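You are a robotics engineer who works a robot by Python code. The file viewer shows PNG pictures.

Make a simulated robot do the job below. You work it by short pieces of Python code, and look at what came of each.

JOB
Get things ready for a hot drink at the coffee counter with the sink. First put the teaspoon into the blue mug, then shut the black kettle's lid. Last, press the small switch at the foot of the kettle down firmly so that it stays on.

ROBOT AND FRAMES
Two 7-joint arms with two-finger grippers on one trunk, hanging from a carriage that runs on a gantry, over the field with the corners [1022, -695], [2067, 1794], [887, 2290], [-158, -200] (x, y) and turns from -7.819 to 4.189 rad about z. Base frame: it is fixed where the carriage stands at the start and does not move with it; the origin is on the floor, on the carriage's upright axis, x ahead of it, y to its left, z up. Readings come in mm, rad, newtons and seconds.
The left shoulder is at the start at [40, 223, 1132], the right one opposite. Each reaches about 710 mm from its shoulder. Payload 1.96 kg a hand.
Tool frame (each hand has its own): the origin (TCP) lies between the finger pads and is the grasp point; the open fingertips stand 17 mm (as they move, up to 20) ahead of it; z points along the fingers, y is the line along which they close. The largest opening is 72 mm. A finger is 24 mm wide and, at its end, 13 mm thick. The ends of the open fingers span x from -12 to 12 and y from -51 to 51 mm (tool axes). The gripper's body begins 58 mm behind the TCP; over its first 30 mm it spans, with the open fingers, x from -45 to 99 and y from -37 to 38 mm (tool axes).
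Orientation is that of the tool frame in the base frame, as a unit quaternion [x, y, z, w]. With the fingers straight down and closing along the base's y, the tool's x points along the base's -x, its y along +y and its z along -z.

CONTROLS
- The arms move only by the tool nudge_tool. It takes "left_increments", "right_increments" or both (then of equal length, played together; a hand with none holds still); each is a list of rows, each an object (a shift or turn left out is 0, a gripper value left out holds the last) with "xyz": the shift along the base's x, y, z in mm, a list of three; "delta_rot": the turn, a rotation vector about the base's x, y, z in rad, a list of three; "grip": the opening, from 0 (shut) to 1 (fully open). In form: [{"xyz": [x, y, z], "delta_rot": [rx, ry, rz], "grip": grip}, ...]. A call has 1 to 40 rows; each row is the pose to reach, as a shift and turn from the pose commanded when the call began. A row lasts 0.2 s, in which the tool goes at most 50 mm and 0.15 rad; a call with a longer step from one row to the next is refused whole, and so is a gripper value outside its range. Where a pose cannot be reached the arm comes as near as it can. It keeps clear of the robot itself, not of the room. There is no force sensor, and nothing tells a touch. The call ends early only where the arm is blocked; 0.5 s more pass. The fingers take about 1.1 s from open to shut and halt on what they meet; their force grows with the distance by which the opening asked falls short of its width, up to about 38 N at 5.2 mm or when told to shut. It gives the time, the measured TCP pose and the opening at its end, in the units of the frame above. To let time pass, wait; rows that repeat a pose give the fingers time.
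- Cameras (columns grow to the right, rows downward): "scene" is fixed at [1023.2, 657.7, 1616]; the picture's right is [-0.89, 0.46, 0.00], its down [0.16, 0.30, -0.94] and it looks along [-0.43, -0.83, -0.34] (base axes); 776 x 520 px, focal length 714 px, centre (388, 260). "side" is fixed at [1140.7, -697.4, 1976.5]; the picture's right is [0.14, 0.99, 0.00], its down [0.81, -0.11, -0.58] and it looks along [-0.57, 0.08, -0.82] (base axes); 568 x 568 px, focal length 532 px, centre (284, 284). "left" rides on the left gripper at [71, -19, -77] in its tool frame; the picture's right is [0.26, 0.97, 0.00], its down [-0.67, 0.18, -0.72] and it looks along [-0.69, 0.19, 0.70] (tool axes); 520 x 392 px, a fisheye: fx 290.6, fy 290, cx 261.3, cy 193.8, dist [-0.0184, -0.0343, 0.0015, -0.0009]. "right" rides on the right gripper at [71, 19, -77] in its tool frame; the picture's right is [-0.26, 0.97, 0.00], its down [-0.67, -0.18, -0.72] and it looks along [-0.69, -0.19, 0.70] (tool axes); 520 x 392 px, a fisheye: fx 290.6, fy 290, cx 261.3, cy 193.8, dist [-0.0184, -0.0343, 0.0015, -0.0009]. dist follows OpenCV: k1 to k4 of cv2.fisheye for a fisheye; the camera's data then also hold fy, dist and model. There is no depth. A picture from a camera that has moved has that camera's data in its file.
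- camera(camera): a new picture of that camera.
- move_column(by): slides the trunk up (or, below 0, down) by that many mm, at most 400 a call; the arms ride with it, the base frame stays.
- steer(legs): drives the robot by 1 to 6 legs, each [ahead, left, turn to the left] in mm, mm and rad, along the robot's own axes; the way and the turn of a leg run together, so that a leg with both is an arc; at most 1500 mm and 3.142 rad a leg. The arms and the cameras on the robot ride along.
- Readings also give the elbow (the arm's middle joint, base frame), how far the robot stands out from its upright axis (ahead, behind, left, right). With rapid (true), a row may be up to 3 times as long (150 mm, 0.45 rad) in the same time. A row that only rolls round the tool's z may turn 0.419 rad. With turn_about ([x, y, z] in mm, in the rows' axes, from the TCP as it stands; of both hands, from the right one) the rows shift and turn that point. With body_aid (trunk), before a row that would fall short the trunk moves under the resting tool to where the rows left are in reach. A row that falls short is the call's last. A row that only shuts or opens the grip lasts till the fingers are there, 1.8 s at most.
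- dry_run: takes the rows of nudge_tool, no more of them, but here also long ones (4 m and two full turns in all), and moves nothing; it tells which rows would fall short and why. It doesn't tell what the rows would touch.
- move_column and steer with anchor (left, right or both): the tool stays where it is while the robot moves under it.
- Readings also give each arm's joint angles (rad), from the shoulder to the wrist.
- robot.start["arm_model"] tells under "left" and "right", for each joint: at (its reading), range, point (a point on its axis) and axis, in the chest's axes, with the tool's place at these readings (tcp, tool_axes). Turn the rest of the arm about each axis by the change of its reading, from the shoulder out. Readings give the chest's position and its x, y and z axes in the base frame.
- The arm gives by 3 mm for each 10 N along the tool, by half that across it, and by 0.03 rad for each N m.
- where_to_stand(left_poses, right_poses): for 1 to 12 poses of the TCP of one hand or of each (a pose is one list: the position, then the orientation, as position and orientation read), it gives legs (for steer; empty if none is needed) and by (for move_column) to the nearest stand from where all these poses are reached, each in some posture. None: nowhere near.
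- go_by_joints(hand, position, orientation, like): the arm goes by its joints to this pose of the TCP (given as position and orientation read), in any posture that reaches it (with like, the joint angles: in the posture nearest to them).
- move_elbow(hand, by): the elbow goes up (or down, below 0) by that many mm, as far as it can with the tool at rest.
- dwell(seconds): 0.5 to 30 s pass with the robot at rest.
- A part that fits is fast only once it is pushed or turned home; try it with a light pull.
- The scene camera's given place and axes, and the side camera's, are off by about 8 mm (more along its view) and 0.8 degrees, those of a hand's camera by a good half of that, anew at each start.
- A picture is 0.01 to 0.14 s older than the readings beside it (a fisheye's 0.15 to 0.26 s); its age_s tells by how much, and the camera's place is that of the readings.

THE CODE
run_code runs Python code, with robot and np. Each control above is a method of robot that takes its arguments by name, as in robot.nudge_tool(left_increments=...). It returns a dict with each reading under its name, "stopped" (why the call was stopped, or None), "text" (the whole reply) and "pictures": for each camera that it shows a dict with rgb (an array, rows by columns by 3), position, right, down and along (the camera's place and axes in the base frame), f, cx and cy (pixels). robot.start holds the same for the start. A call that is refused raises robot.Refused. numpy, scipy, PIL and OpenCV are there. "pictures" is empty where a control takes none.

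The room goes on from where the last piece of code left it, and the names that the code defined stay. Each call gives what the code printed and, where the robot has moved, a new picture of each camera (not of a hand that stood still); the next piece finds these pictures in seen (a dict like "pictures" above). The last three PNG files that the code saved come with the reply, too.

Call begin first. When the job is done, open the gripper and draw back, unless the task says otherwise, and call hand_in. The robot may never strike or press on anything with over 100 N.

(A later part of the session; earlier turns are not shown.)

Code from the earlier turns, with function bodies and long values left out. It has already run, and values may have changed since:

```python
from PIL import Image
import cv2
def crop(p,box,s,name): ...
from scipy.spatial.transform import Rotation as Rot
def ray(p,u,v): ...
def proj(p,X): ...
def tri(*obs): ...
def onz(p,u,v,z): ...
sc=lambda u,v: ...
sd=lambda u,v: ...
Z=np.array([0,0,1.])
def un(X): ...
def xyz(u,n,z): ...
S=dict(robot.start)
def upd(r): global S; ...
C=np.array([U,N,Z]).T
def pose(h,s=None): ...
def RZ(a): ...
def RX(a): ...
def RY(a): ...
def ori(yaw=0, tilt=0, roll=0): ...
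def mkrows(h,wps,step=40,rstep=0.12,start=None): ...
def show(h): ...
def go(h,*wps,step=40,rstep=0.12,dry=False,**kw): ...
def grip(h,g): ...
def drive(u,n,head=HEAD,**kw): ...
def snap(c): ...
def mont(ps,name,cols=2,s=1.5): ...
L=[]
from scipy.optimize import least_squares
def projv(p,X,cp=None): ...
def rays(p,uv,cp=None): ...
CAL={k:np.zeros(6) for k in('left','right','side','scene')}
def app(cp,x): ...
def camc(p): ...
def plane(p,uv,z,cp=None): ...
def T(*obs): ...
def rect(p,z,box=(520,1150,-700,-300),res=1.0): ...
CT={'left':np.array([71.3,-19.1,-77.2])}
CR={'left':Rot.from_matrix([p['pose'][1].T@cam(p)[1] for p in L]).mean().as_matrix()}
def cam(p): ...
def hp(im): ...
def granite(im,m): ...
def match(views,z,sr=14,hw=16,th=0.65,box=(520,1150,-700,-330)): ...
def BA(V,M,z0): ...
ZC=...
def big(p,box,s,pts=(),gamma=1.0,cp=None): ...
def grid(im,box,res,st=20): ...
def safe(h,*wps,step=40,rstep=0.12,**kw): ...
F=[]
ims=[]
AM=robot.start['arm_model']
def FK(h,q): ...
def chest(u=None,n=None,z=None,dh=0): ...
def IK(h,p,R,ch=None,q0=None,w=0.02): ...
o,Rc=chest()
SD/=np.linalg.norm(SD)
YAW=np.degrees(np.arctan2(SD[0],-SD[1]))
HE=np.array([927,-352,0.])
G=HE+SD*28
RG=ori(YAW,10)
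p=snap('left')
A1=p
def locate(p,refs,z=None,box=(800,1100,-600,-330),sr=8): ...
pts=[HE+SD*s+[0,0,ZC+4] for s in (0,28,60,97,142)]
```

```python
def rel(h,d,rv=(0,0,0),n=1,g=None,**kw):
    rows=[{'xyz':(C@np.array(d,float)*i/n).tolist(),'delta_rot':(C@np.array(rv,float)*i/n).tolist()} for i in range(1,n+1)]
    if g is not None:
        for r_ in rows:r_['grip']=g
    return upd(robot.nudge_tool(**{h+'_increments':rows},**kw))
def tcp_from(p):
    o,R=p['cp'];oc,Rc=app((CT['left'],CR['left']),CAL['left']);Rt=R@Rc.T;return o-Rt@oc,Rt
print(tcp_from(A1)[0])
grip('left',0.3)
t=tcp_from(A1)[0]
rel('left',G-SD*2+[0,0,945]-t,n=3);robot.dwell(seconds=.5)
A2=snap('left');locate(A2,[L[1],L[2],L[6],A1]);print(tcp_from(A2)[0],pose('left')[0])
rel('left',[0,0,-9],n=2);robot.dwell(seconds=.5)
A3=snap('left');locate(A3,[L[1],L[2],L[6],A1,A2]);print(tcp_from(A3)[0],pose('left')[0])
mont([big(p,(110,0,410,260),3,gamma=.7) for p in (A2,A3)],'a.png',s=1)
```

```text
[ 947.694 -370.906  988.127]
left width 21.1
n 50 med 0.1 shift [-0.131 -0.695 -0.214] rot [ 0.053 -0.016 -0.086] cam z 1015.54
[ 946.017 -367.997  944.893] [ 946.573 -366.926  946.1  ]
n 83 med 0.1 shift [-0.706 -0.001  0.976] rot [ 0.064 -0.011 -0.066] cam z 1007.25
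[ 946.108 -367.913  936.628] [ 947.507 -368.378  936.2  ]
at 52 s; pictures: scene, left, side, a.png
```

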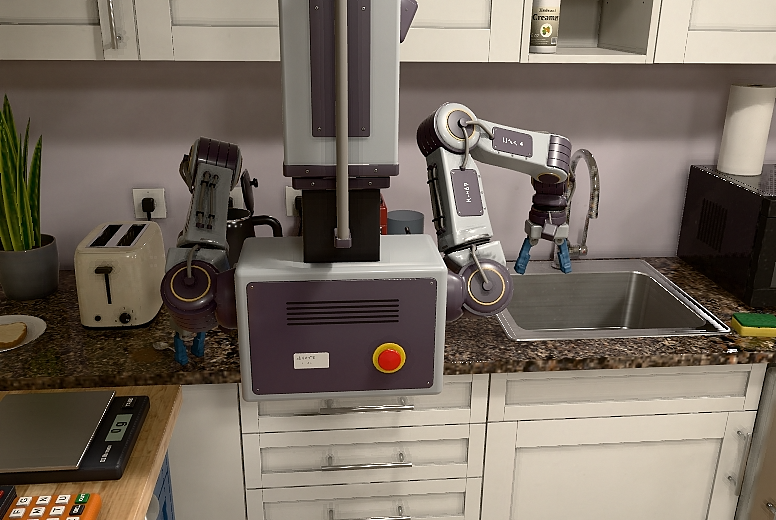

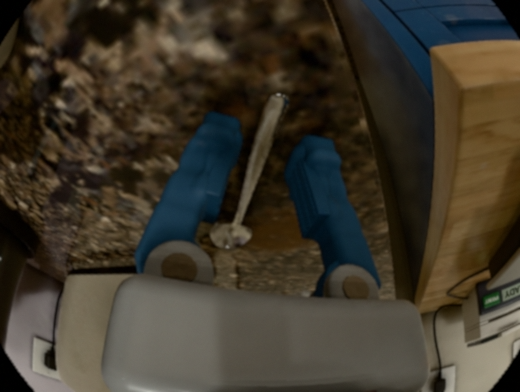

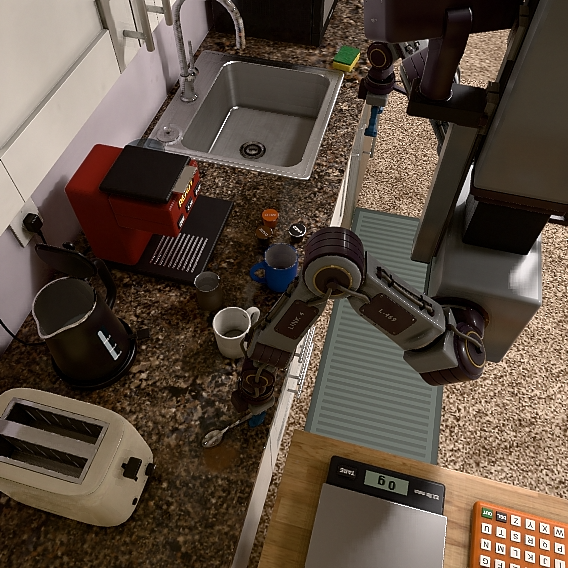

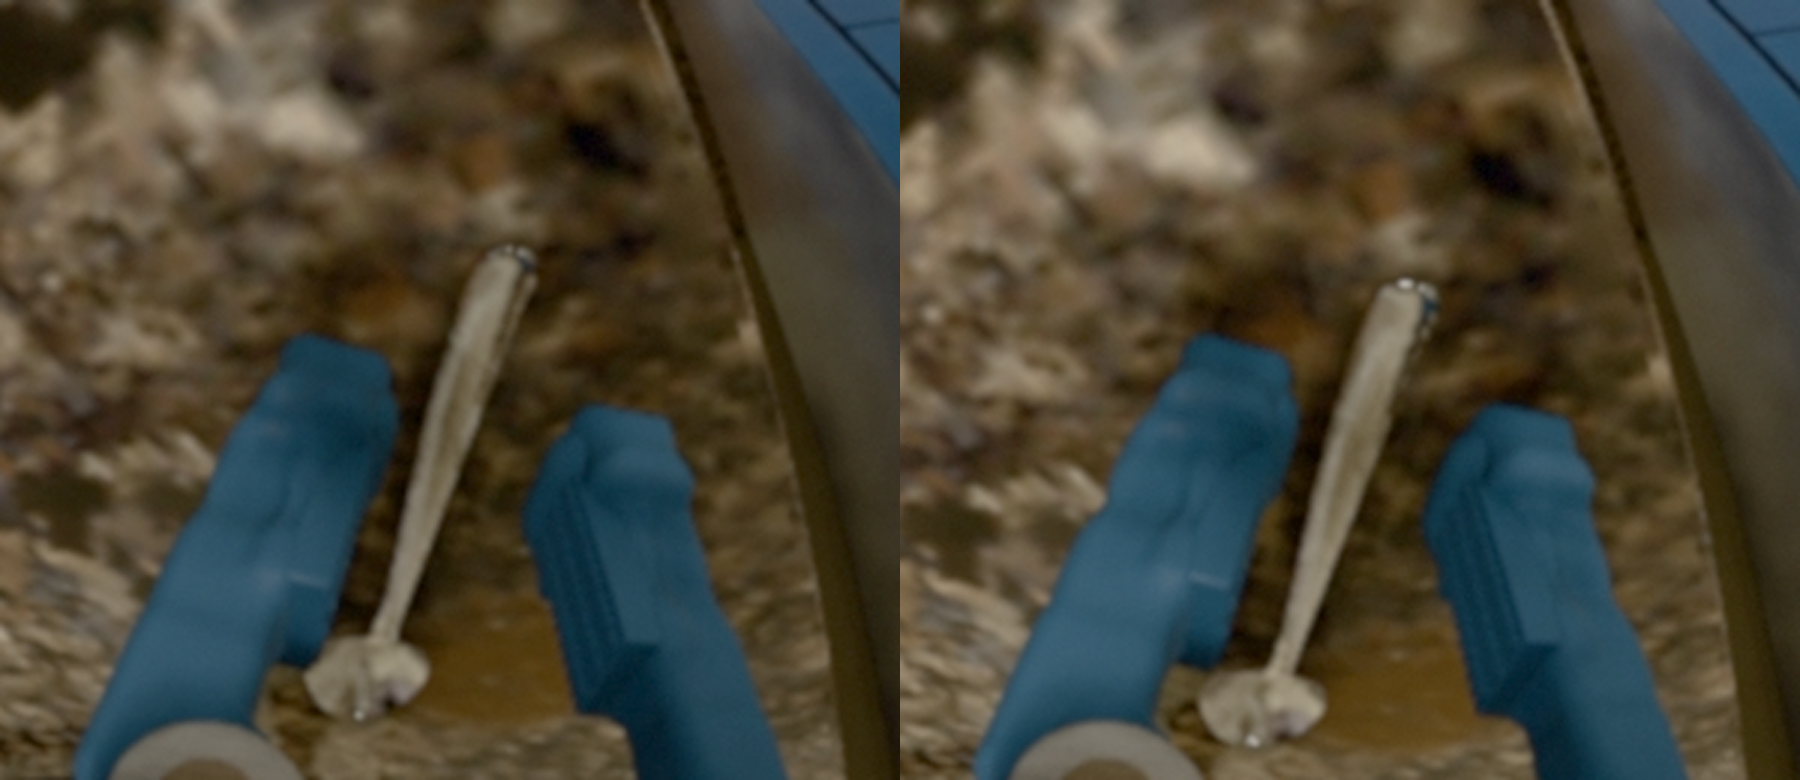

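```python
prev=A3;AA=[]
for i in range(6):
    rel('left',[0,0,-2]);p=snap('left');locate(p,[L[1],A1,A2,A3],sr=5);AA.append(p)
    d=tcp_from(p)[0]-tcp_from(prev)[0];print(i,tcp_from(p)[0],pose('left')[0],'step',d,S['left_gripper_width']);prev=p
    if d[2]>-1.0:break
Image.fromarray(big(p,(110,0,410,260),3,gamma=.7)).save('a.png')
```

```text
n 87 med 0.06 shift [-0.424  0.245  1.549] rot [ 0.043 -0.019 -0.045] cam z 1006.68
0 [ 946.142 -368.559  936.056] [ 947.04  -369.333  934.9  ] step [ 0.033 -0.646 -0.573] 21.1
at 53 s; pictures: scene, side, a.png
```

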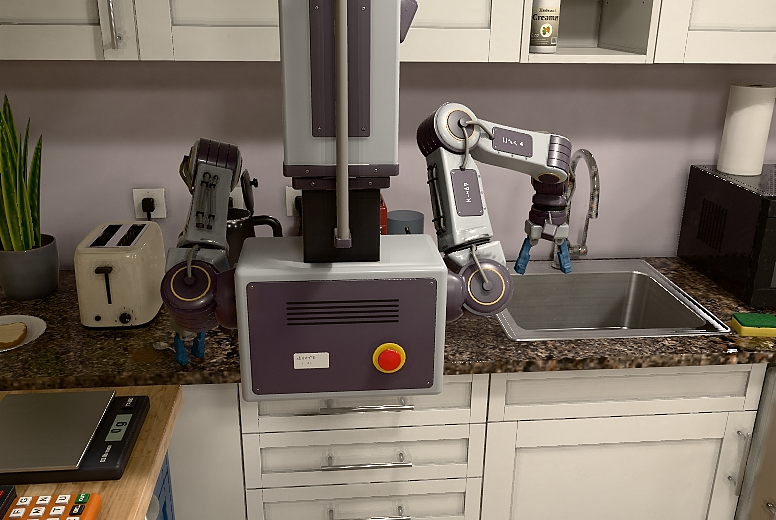

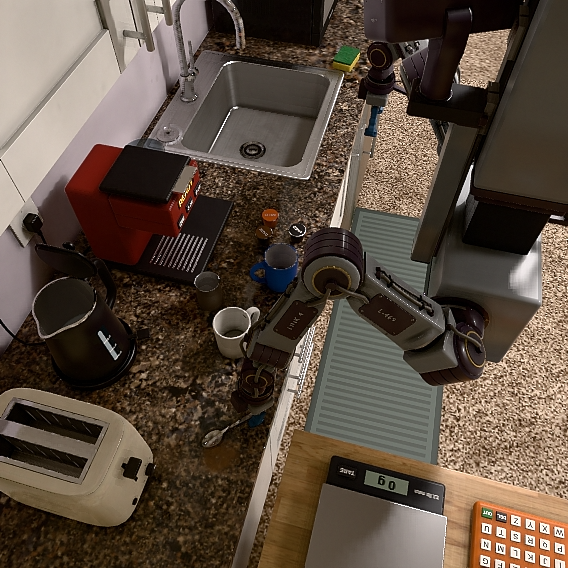

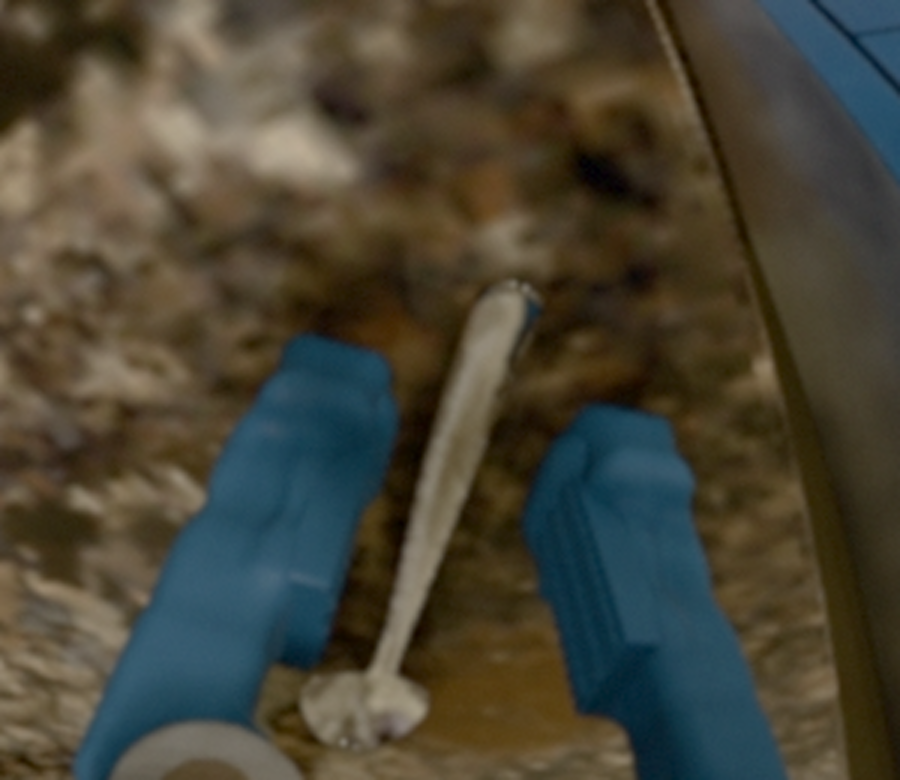

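```python
for i in range(6):
    rel('left',[0,0,-2]);robot.dwell(seconds=.5);p=snap('left');locate(p,[L[1],A1,A2,A3],sr=5);AA.append(p)
    d=tcp_from(p)[0]-tcp_from(prev)[0];print(i,tcp_from(p)[0],pose('left')[0],'step',d,S['left_gripper_width']);prev=p
    if d[2]>-1.0:break
Image.fromarray(big(p,(110,0,410,260),3,gamma=.7)).save('a.png')
```

```text
n 85 med 0.09 shift [ 0.297 -0.334 -0.368] rot [ 0.094 -0.001 -0.095] cam z 1003.16
0 [ 946.062 -368.93   932.482] [ 946.677 -368.726  933.6  ] step [-0.079 -0.371 -3.574] 21.1
n 80 med 0.09 shift [ 0.794 -0.908  0.502] rot [ 0.156 -0.036 -0.024] cam z 1001.42
1 [ 947.06  -368.794  930.69 ] [ 946.228 -367.397  930.6  ] step [ 0.998  0.136 -1.792] 21.1
n 78 med 0.1 shift [ 0.079 -0.794  0.058] rot [ 0.12  -0.02  -0.034] cam z 1000.73
2 [ 947.07  -368.978  930.045] [ 947.575 -368.024  930.6  ] step [ 0.01  -0.185 -0.645] 21.1
at 56 s; pictures: scene, left, side, a.png
```

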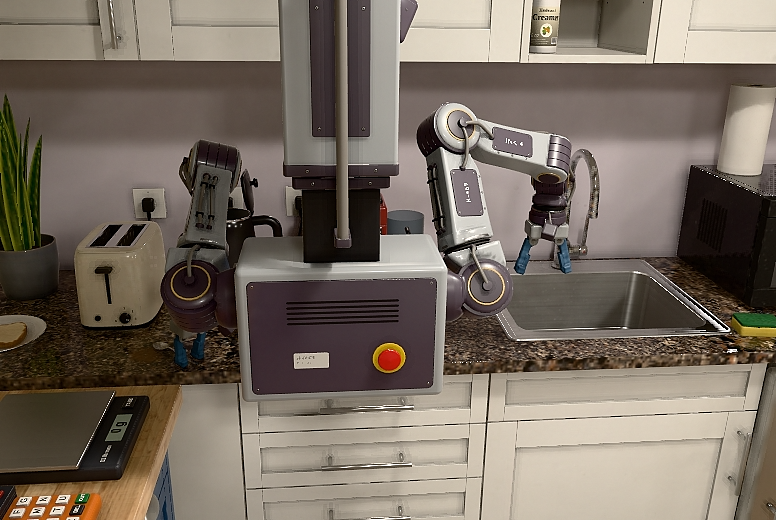

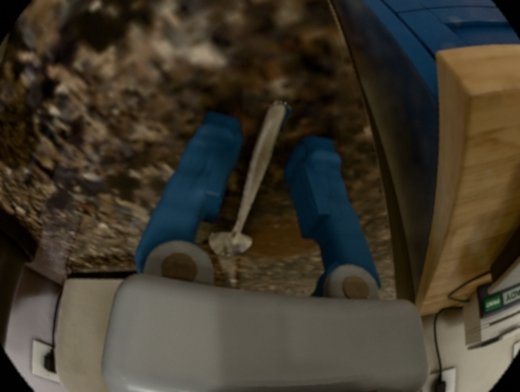

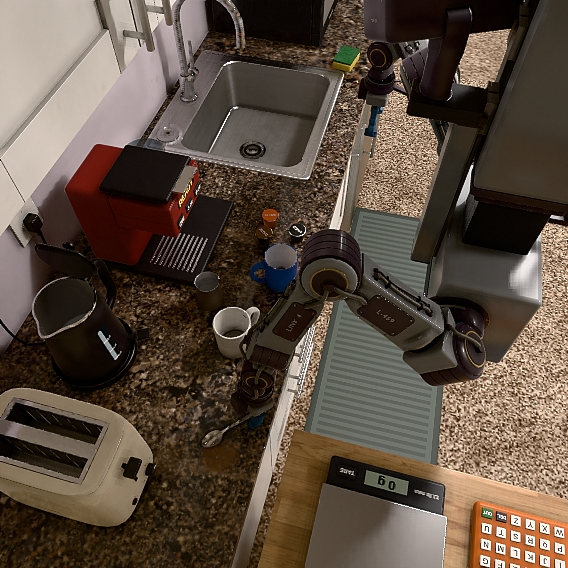

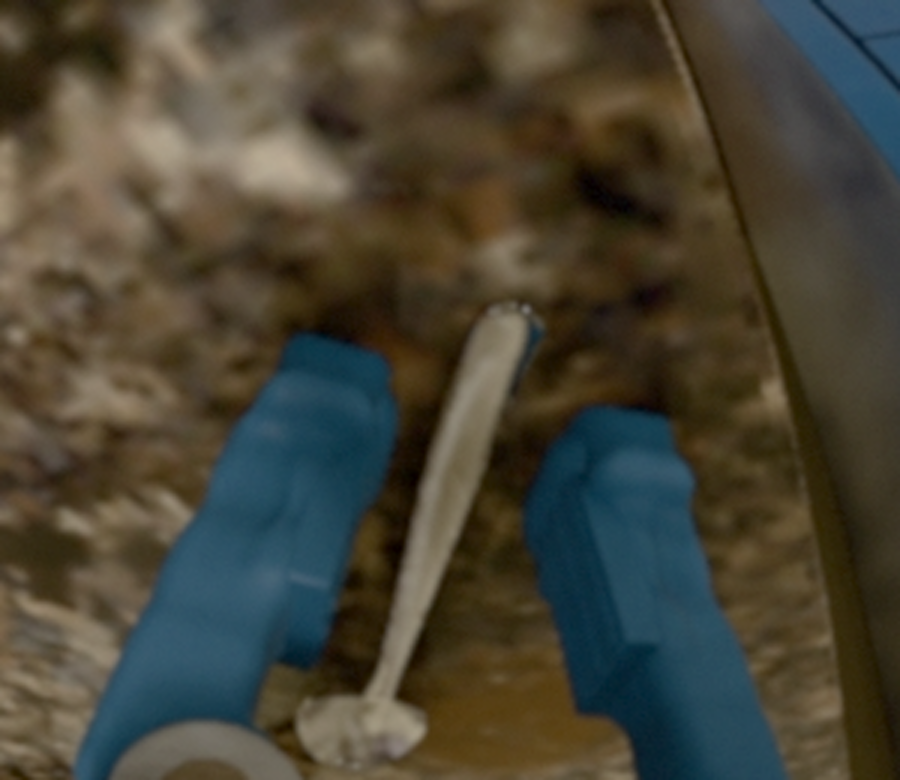

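```python
for i in range(1):
    rel('left',[0,0,-2]);robot.dwell(seconds=.5);p=snap('left');locate(p,[L[1],A1,A2,A3],sr=5);AA.append(p)
    d=tcp_from(p)[0]-tcp_from(prev)[0];print(i,tcp_from(p)[0],pose('left')[0],'step',d,S['left_gripper_width']);prev=p
```

```text
n 83 med 0.11 shift [ 0.061 -0.78   0.112] rot [ 0.146 -0.008 -0.037] cam z 1000.79
0 [ 947.024 -368.925  930.043] [ 947.575 -368.024  930.6  ] step [-0.046  0.054 -0.003] 21.1
at 57 s; pictures: scene, side
```

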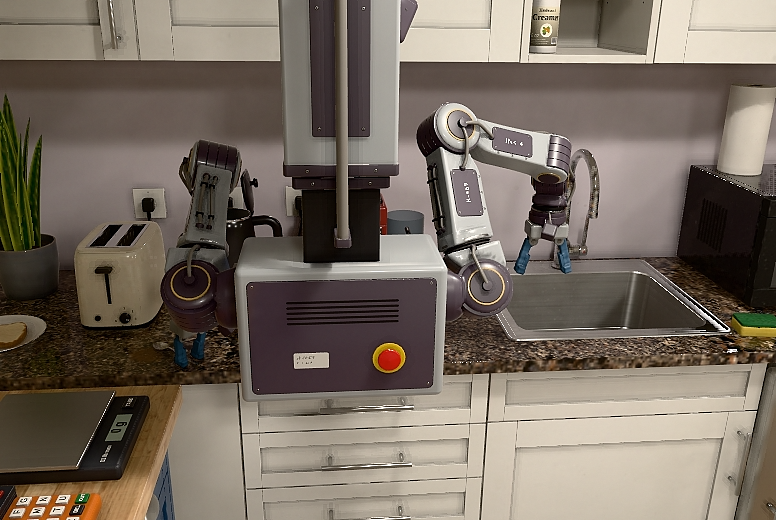

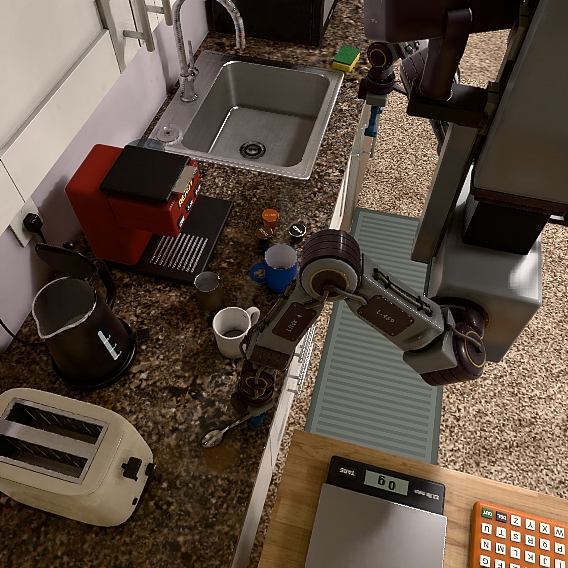

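```python
rel('left',[0,0,4.3]);robot.dwell(seconds=.5);p=snap('left');locate(p,[L[1],A1,A2,A3],sr=5);print(tcp_from(p)[0],pose('left')[0])
B0=p
if tcp_from(p)[0][2]<931.6:
    upd(robot.nudge_tool(left_increments=[{'grip':g} for g in (.24,.18,.12,.06,0,0,0)]));print(S['left_gripper_width'])
    robot.dwell(seconds=.5);B1=snap('left');locate(B1,[L[1],A1,A2,A3],sr=5);print(tcp_from(B1)[0],pose('left')[0],S['left_gripper_width'])
    Image.fromarray(big(B1,(110,0,410,260),3,gamma=.7)).save('a.png')
```

```text
n 76 med 0.11 shift [0.757 0.411 0.621] rot [ 0.194 -0.018 -0.042] cam z 1002.14
[ 947.164 -367.627  931.34 ] [ 945.892 -368.405  931.9  ]
0.3
n 83 med 0.12 shift [0.574 0.025 0.217] rot [ 0.131  0.038 -0.069] cam z 1001.89
[ 947.085 -367.896  931.184] [ 945.853 -368.313  932.2  ] 0.3
at 61 s; pictures: scene, left, side, a.png
```

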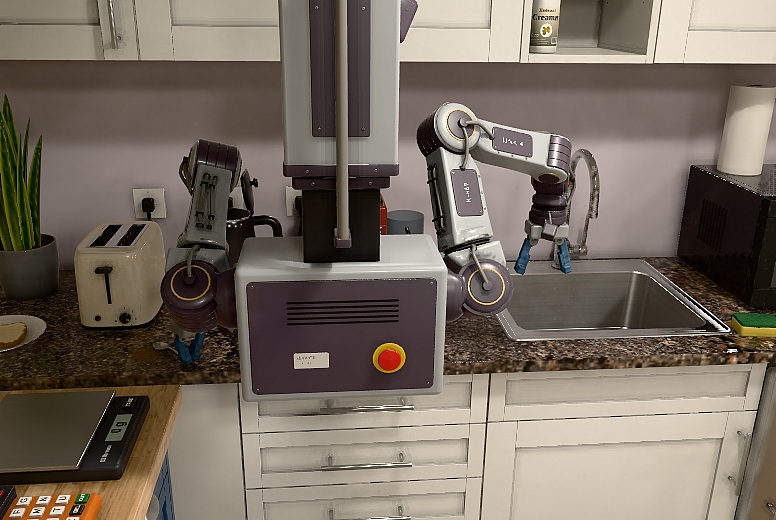

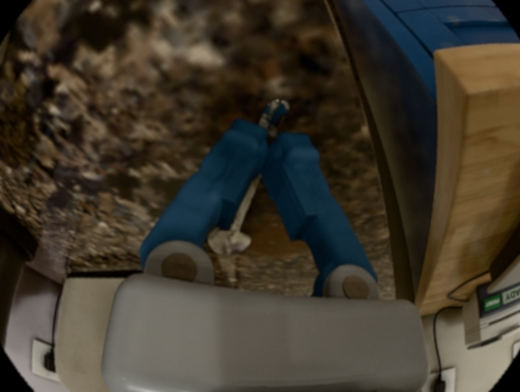

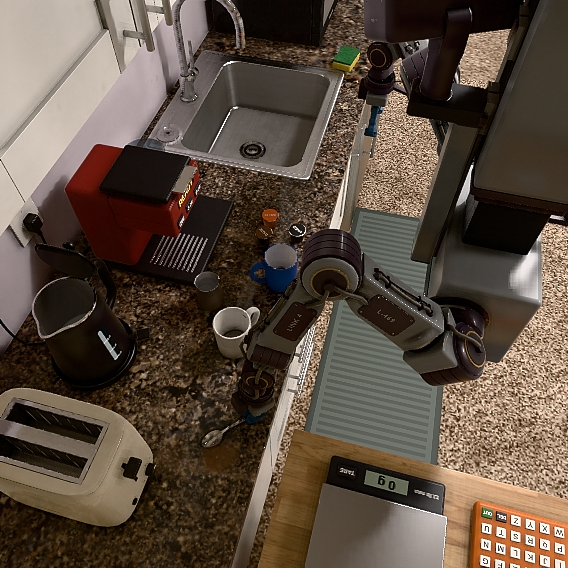

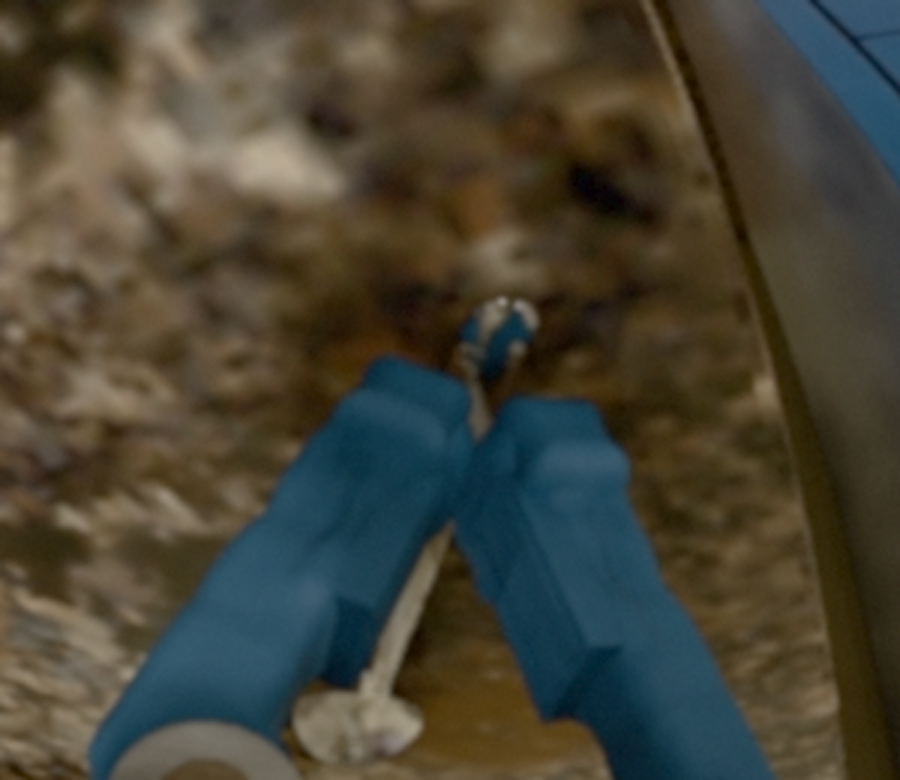

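```python
rel('left',[0,0,5]);grip('left',0.35);rel('left',[0,0,45],n=2)
PP=np.array([0.652,0.758,0]);PP=np.cross(Z,SD);print(PP)
def strip(p,z,res=.125):
    s=np.arange(-10,150,res);l=np.arange(-16,16,res)
    Gd=HE+s[None,:,None]*SD+l[:,None,None]*PP+[0,0,z]
    uv=projv(p,Gd).astype(np.float32)
    im=cv2.remap((255*(p['rgb']/255.)**.7).astype(np.uint8),uv[...,0],uv[...,1],cv2.INTER_CUBIC)
    for a in range(0,150,10):
        for b in range(-15,16,5): cv2.circle(im,(int((a+10)/res),int((b+16)/res)),1,(0,255,0) if b else (255,0,0),-1)
    o=camc(p)[0]-HE;print('cam s,l,h',o@SD,o@PP,o[2]-z,'slope',(o@PP)/(o[2]-z))
    return im
Q=[]
for dl,yaw in((70,-35),(-60,45)):
    r=safe('left',(HE+SD*60+PP*dl+[0,0,1010 if dl>0 else 1040],ori(YAW+yaw,0)))
    grip('left',1);robot.dwell(seconds=.5);p=snap('left');locate(p,[L[1],L[2],L[6],A1]);Q.append(p)
mont([strip(p,ZC) for p in Q+[L[1],A1]],'a.png',cols=1,s=1)
```

```text
left width 24.8
[ 0.653  0.758 -0.   ]
left p [1018.979 -338.932 1012.3  ] z [-0.006  0.005 -1.   ] y [ 0.97   0.245 -0.005] w 24.8 q [2.522, 0.063, -0.614, 1.99, -0.356, -0.574, -0.105] elbow [ 897.786 -210.85  1388.5  ] chest [ 641.823   -1.159 1192.   ]
left width 71.8
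n 125 med 0.1 shift [0.104 0.116 0.04 ] rot [-0.053  0.044 -0.02 ] cam z 1097.8
left p [ 933.831 -436.58  1037.5  ] z [ 0.005  0.005 -1.   ] y [-0.076  0.997  0.005] w 71.8 q [2.477, 0.103, -0.138, 1.662, 0.002, -0.813, 1.478] elbow [ 894.927 -224.196 1380.9  ] chest [ 641.784   -1.067 1192.1  ]
left width 71.8
n 54 med 0.12 shift [-0.918  0.746  0.589] rot [ 0.056 -0.016 -0.076] cam z 1122.72
cam s,l,h -12.491429968388081 95.66400502558966 187.1795543481578 slope 0.5110814872849448
cam s,l,h 21.252245372967224 -128.8186037733366 212.10145674149385 slope -0.6073442669954824
cam s,l,h -50.074034596611675 88.0782527184198 231.63329470401186 slope 0.3802486720700878
cam s,l,h -60.88250762649784 -22.431997010664634 148.03882860590807 slope -0.1515277932276843
at 70 s; pictures: scene, left, side, a.png
```

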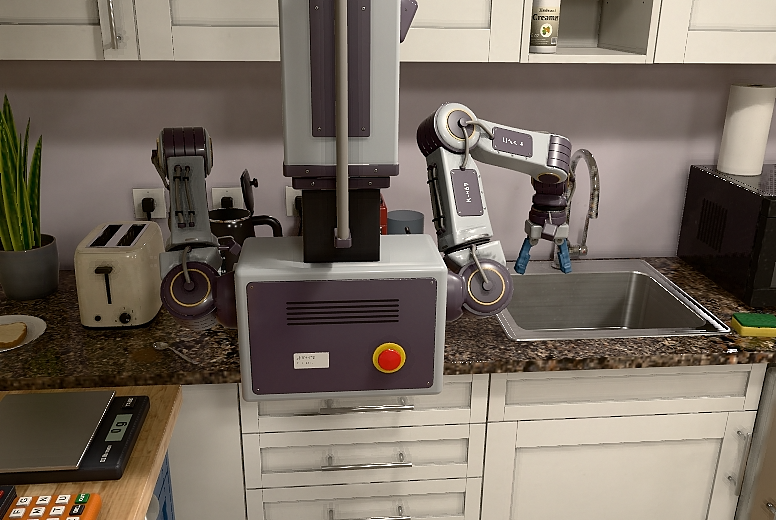

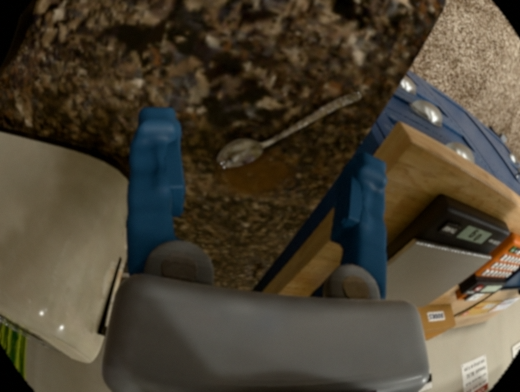

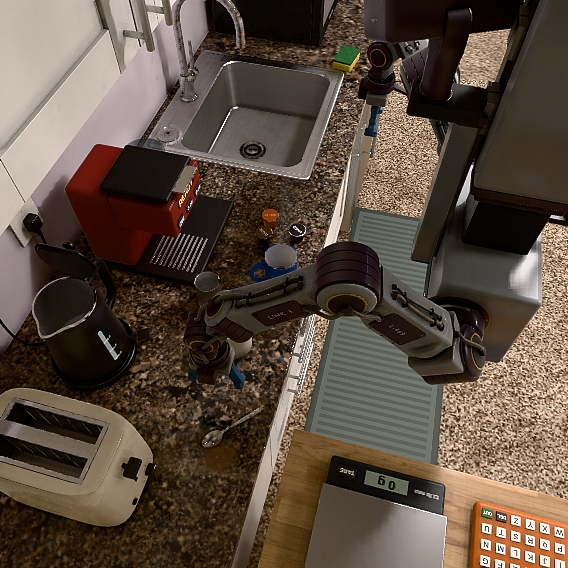

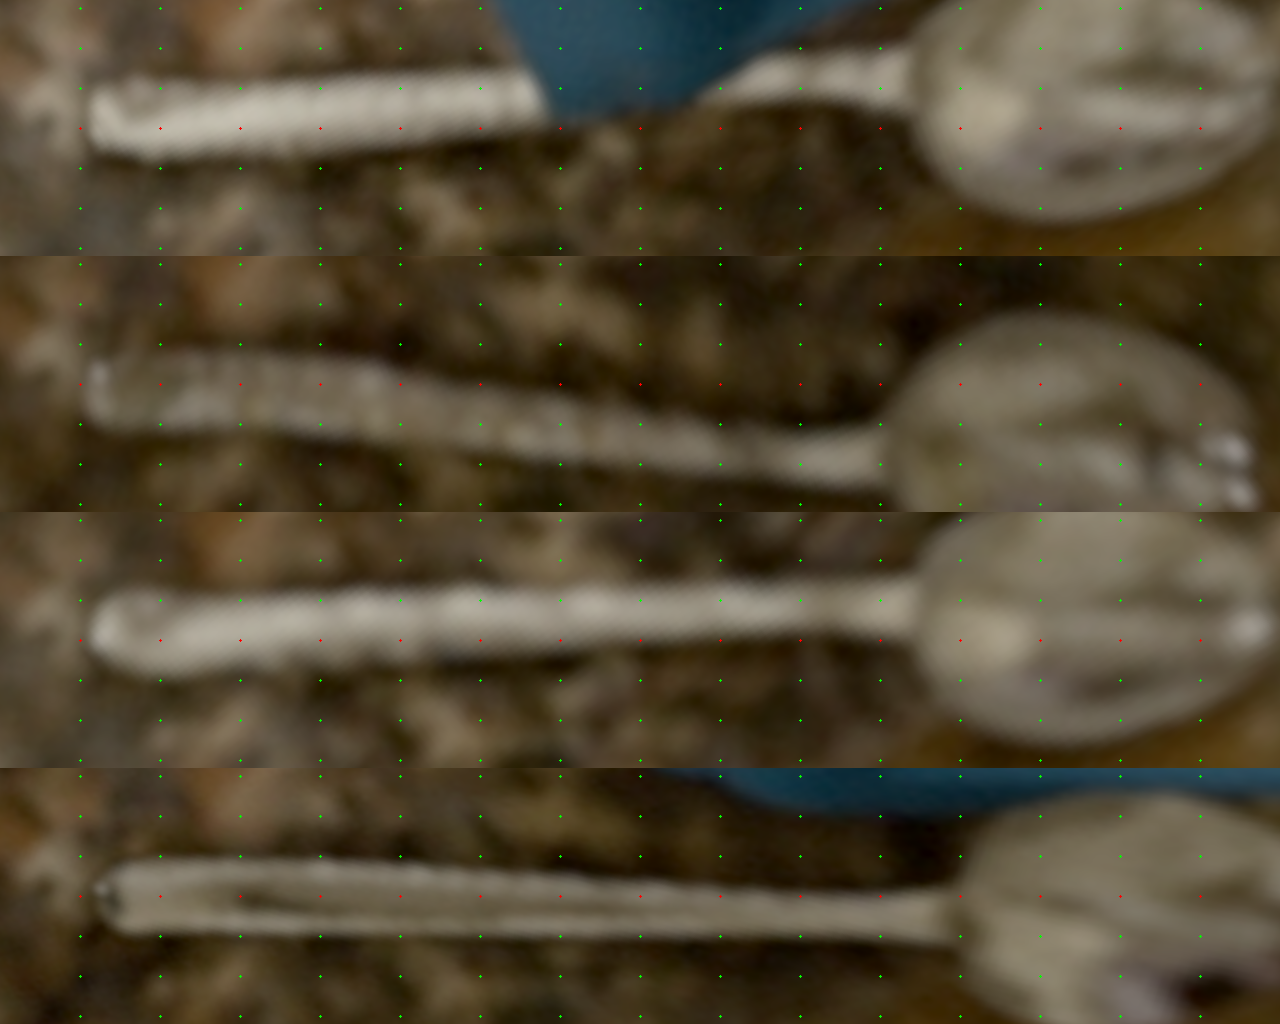

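```python
G=HE+SD*57+PP*0.4;RG=ori(YAW,3)
safe('left',(G+[0,0,1030],RG),(G+[0,0,975],RG));grip('left',0.3);robot.dwell(seconds=.5)
p=snap('left');locate(p,[L[1],L[2],A1,A2]);t,Rt=tcp_from(p);print(t)
rel('left',G+[0,0,938]-t,Rot.from_matrix(RG@Rt.T).as_rotvec(),n=3);robot.dwell(seconds=.5)
p=snap('left');locate(p,[L[1],A1,A2,A3]);t,Rt=tcp_from(p);print(t,(t-HE)@SD,(t-HE)@PP)
rel('left',G+[0,0,928.3]-t,n=3);robot.dwell(seconds=.5)
p=snap('left');locate(p,[L[1],A1,A2,A3]);t,Rt=tcp_from(p);print(t,(t-HE)@SD,(t-HE)@PP)
B0=p
Image.fromarray(big(p,(110,0,410,280),3,gamma=.7)).save('a.png')
```

```text
left p [ 970.176 -390.098  976.9  ] z [ 0.041 -0.033 -0.999] y [0.653 0.758 0.002] w 71.8 q [2.396, 0.037, -0.361, 1.883, -0.211, -0.483, 0.674] elbow [ 884.955 -238.682 1364.   ] chest [ 641.784   -1.067 1192.1  ]
left width 21.6
n 61 med 0.13 shift [-0.727  0.295 -0.938] rot [-0.033 -0.085 -0.062] cam z 1056.45
[ 968.576 -389.625  975.555]
n 47 med 0.1 shift [-0.629 -0.568 -0.465] rot [ 0.032 -0.116 -0.042] cam z 1018.97
[ 971.209 -388.404  938.008] 57.25443207949092 1.2613987895581673
n 48 med 0.13 shift [-0.386  0.034 -0.251] rot [-0.022 -0.117 -0.108] cam z 1010.43
[ 970.382 -388.214  929.484] 56.50338713771318 0.8659892668084505
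at 77 s; pictures: scene, left, side, a.png
```

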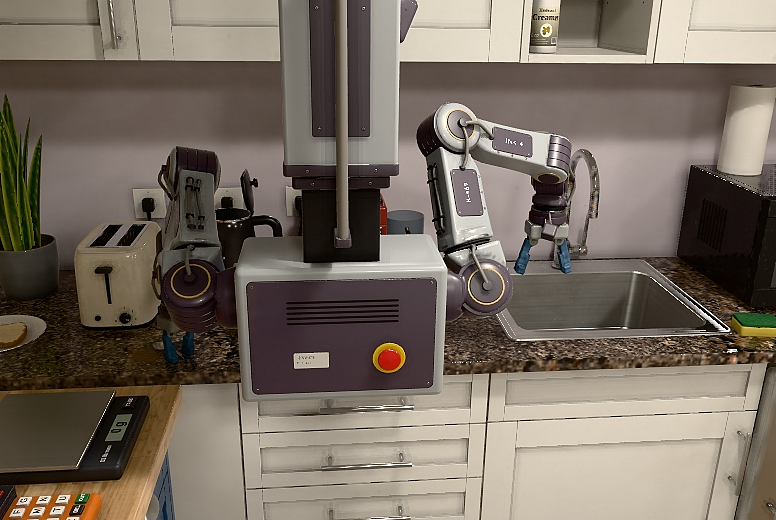

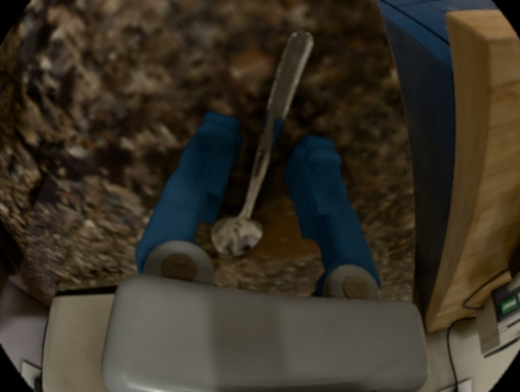

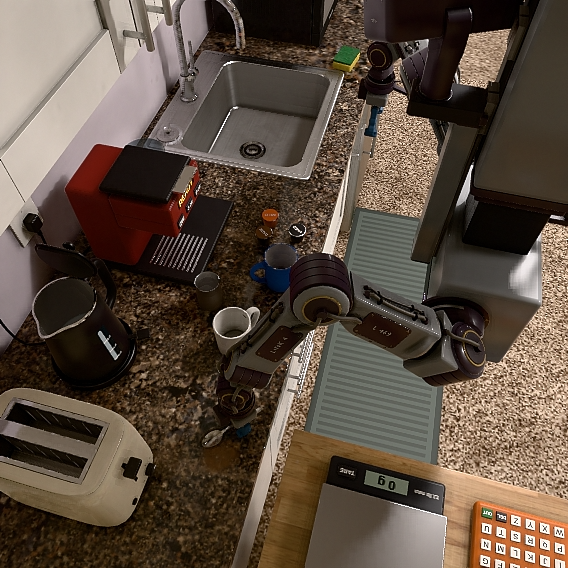

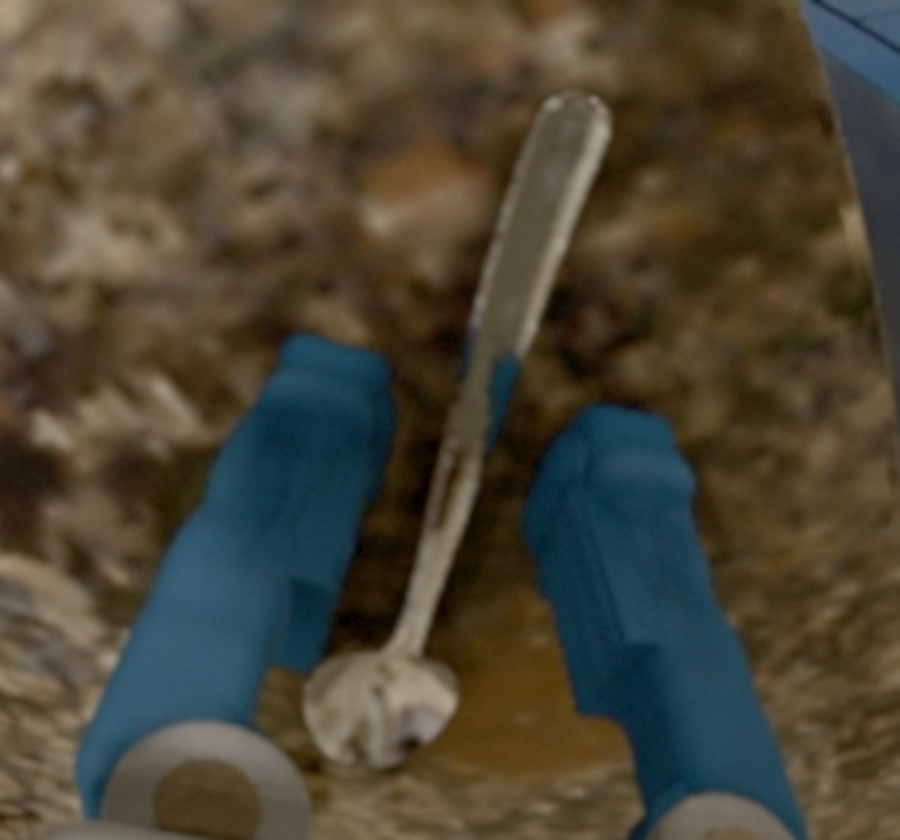

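```python
upd(robot.nudge_tool(left_increments=[{'grip':g,'xyz':[0,0,-0.5]} for g in (.25,.2,.15,.1,.05,0,0,0)]));print(S['left_gripper_width'])
robot.dwell(seconds=.5);B1=snap('left');locate(B1,[L[1],A1,A2,A3],sr=5);print(tcp_from(B1)[0],pose('left')[0],S['left_gripper_width'])
Image.fromarray(big(B1,(110,0,410,280),3,gamma=.7)).save('a.png')
```

```text
7.3
n 54 med 0.13 shift [-0.103  0.078 -0.105] rot [ 0.002  0.027 -0.069] cam z 1009.16
[ 970.809 -388.072  928.127] [ 971.124 -387.965  928.5  ] 7.3
at 85 s; pictures: scene, left, side, a.png
```

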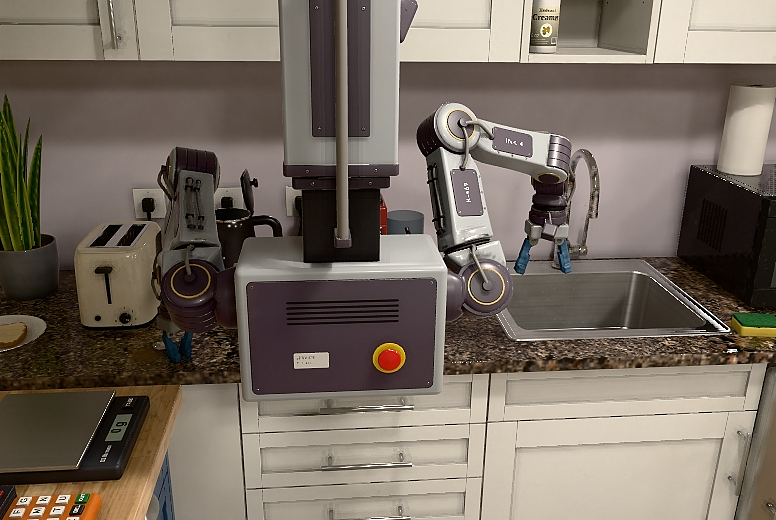

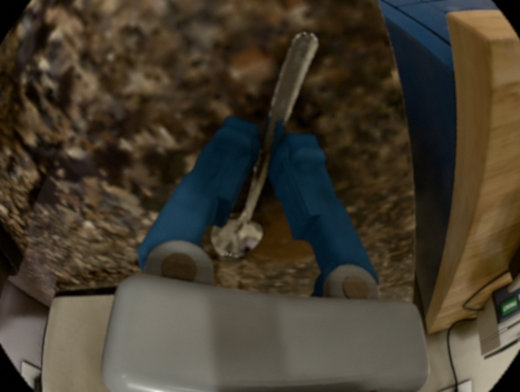

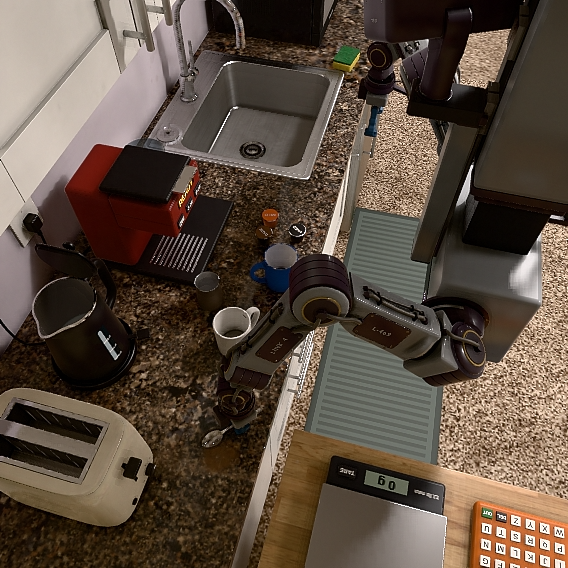

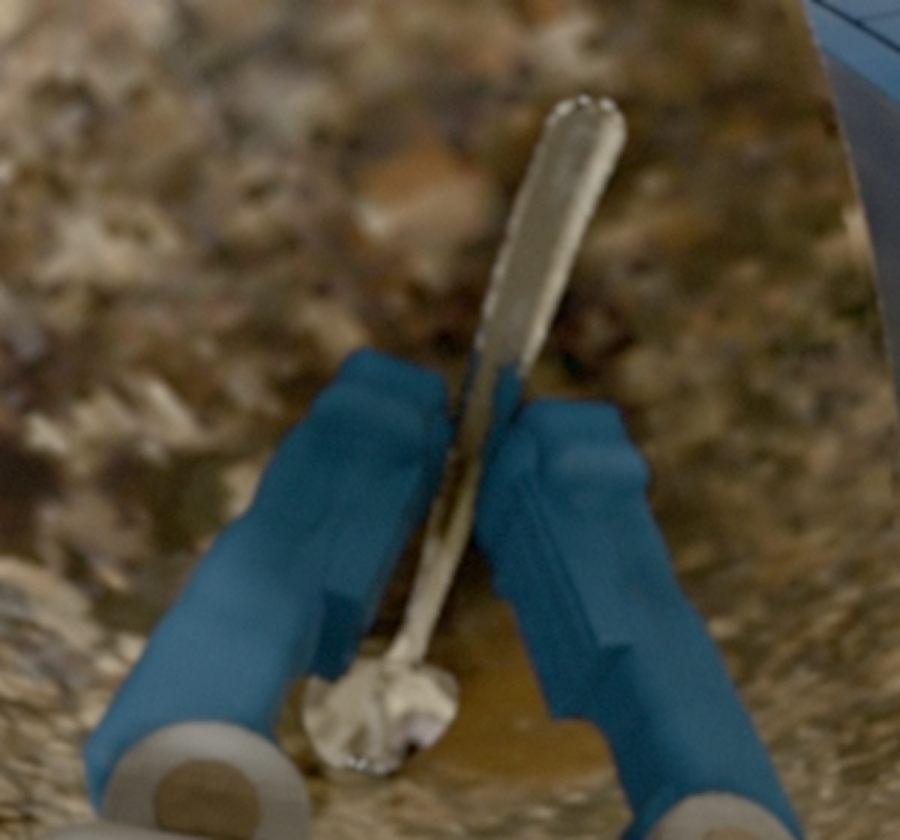

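```python
tg,Rg=tcp_from(B1)
SP={n:Rg.T@(HE+SD*s+PP*l+[0,0,ZC+h]-tg) for n,s,l,h in [('end',1,1.5,2),('neck',97,.8,14),('tip',142,0.5,10),('bowlbot',115,0.5,0),('bl',115,14,11),('br',115,-13,11)]}
print(SP)
rel('left',[0,0,25],n=5);robot.dwell(seconds=.5);B2=snap('left');print(S['left_gripper_width'])
c0=app((CT['left'],CR['left']),CAL['left'])
mont([big(p,(110,0,410,280),3,SP.values(),gamma=.7,cp=c0) for p in (B1,B2)],'a.png',s=1)
```

```text
{'end': array([56.465,  0.196, 12.597]), 'neck': array([-40.03 ,  -0.382,   5.598]), 'tip': array([-84.762,  -0.603,  11.929]), 'bowlbot': array([-57.279,  -0.623,  20.514]), 'bl': array([-57.831,  12.853,   9.498]), 'br': array([-57.869, -14.147,   9.56 ])}
7.3
at 87 s; pictures: scene, left, side, a.png
```

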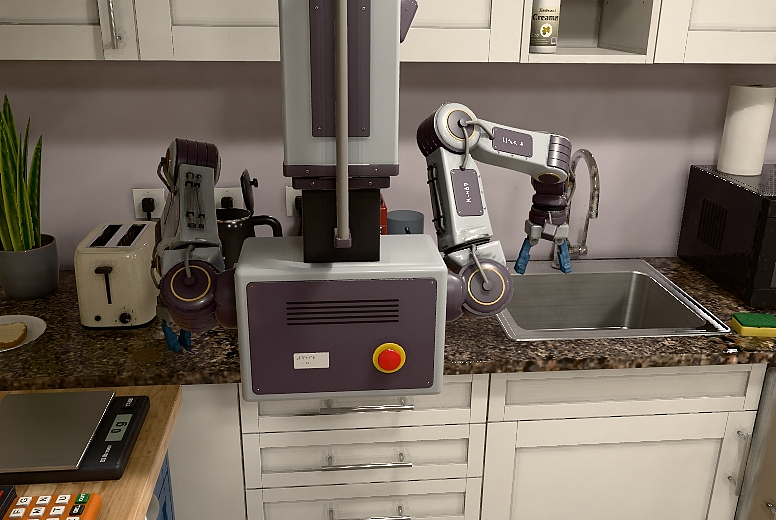

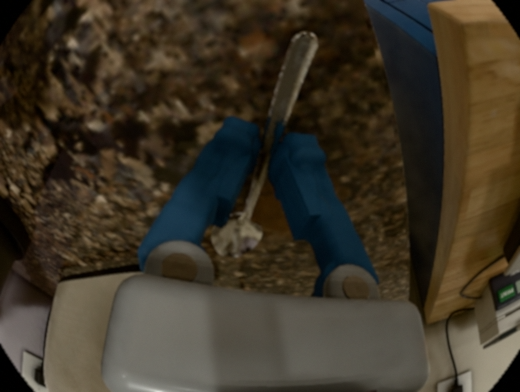

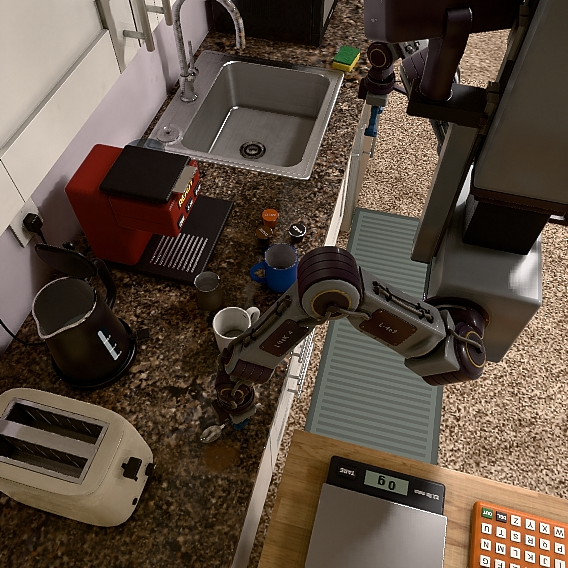

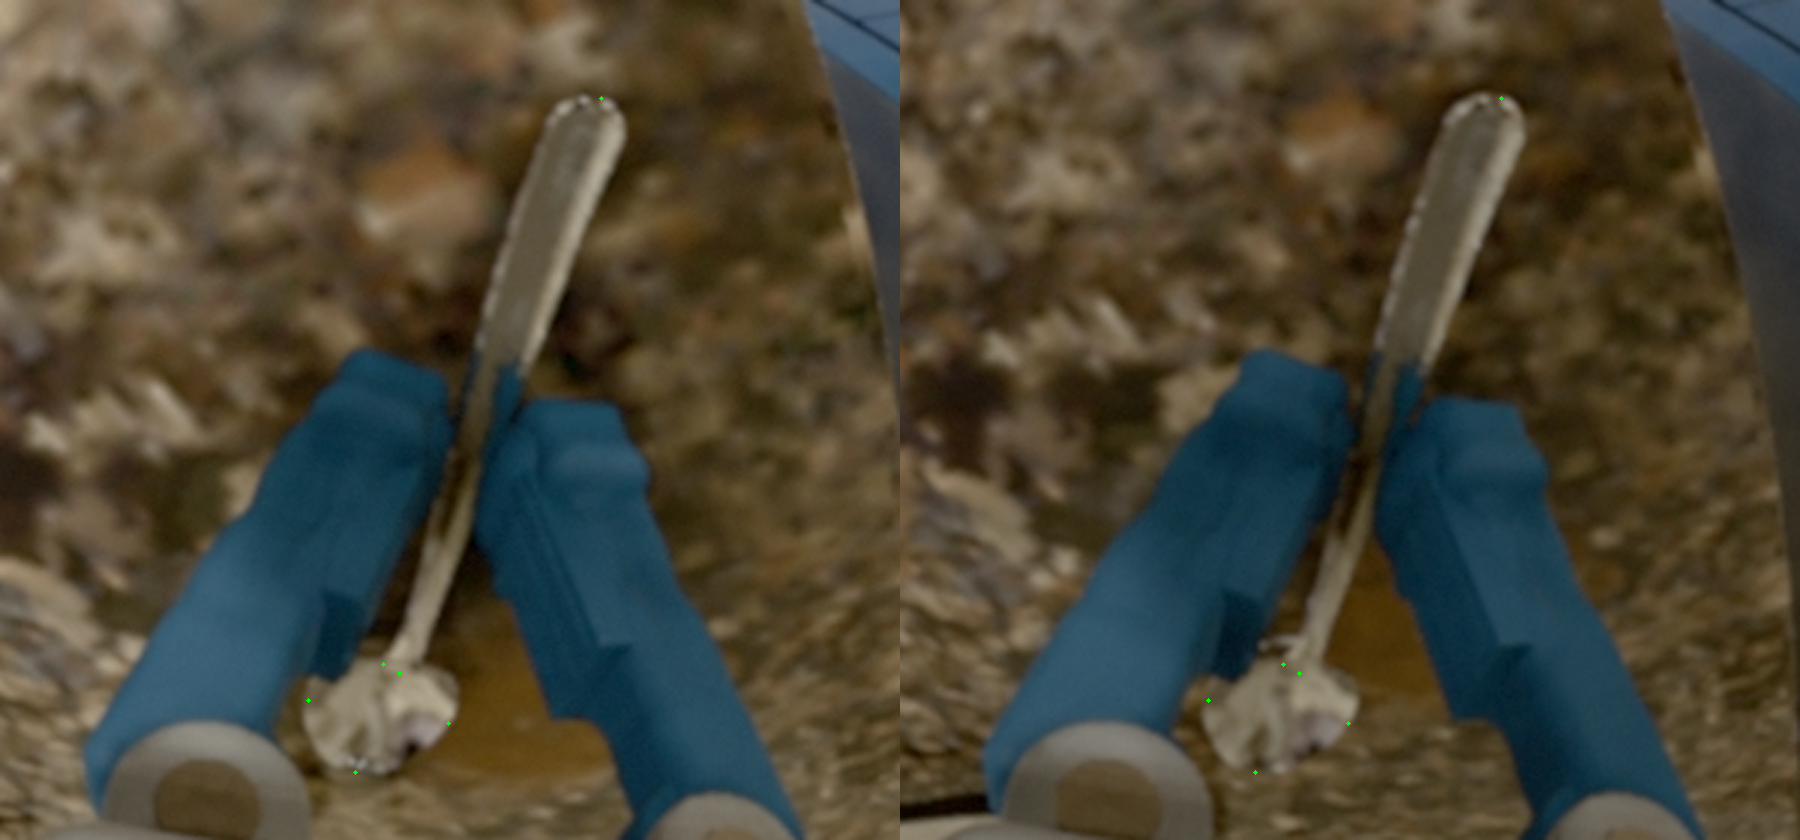

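```python
MUG=np.array([599,-398.5,0]);YM=110;RM=ori(YM,-62)
FW=RZ(YM)@np.array([0,-1.,0])
PM=MUG-FW*8
p0,_=pose('left')
wps=[(np.array([p0[0]-10,p0[1],1050]),RG),([930,-385,1125],RG),([800,-380,1135],ori(75,-25)),(PM+[0,0,1135],RM)]
go('left',*wps,(PM+[0,0,1012],RM),dry=True)
r=safe('left',*wps,step=25,rstep=.07)
print(S['left_gripper_width'])
safe('right',([400,-330,1110],ori(65,12)))
robot.dwell(seconds=.5);B3=snap('left');R1=snap('right')
mont([big(B3,(0,0,520,392),2,SP.values(),gamma=.7,cp=c0),big(R1,(0,0,520,392),2,gamma=.7)],'a.png',s=1)
```

```text
every row is in reach
left p [ 591.429 -402.616 1137.3  ] z [-0.83  -0.299 -0.471] y [-0.343  0.939  0.009] w 7.3 q [2.433, 0.286, 0.639, 1.998, -0.29, 0.007, 2.187] elbow [ 923.065 -224.318 1369.8  ] chest [ 641.823   -1.159 1192.1  ]
7.3
right p [ 401.125 -331.836 1109.2  ] z [ 0.185 -0.087 -0.979] y [ 0.423  0.906 -0.001] w 72.0 q [2.826, -0.307, -0.609, 2.166, -0.869, -0.686, -1.042] elbow [ 483.435 -141.358 1429.8  ] chest [ 641.784   -1.067 1192.5  ]
at 97 s; pictures: scene, right, left, side
```

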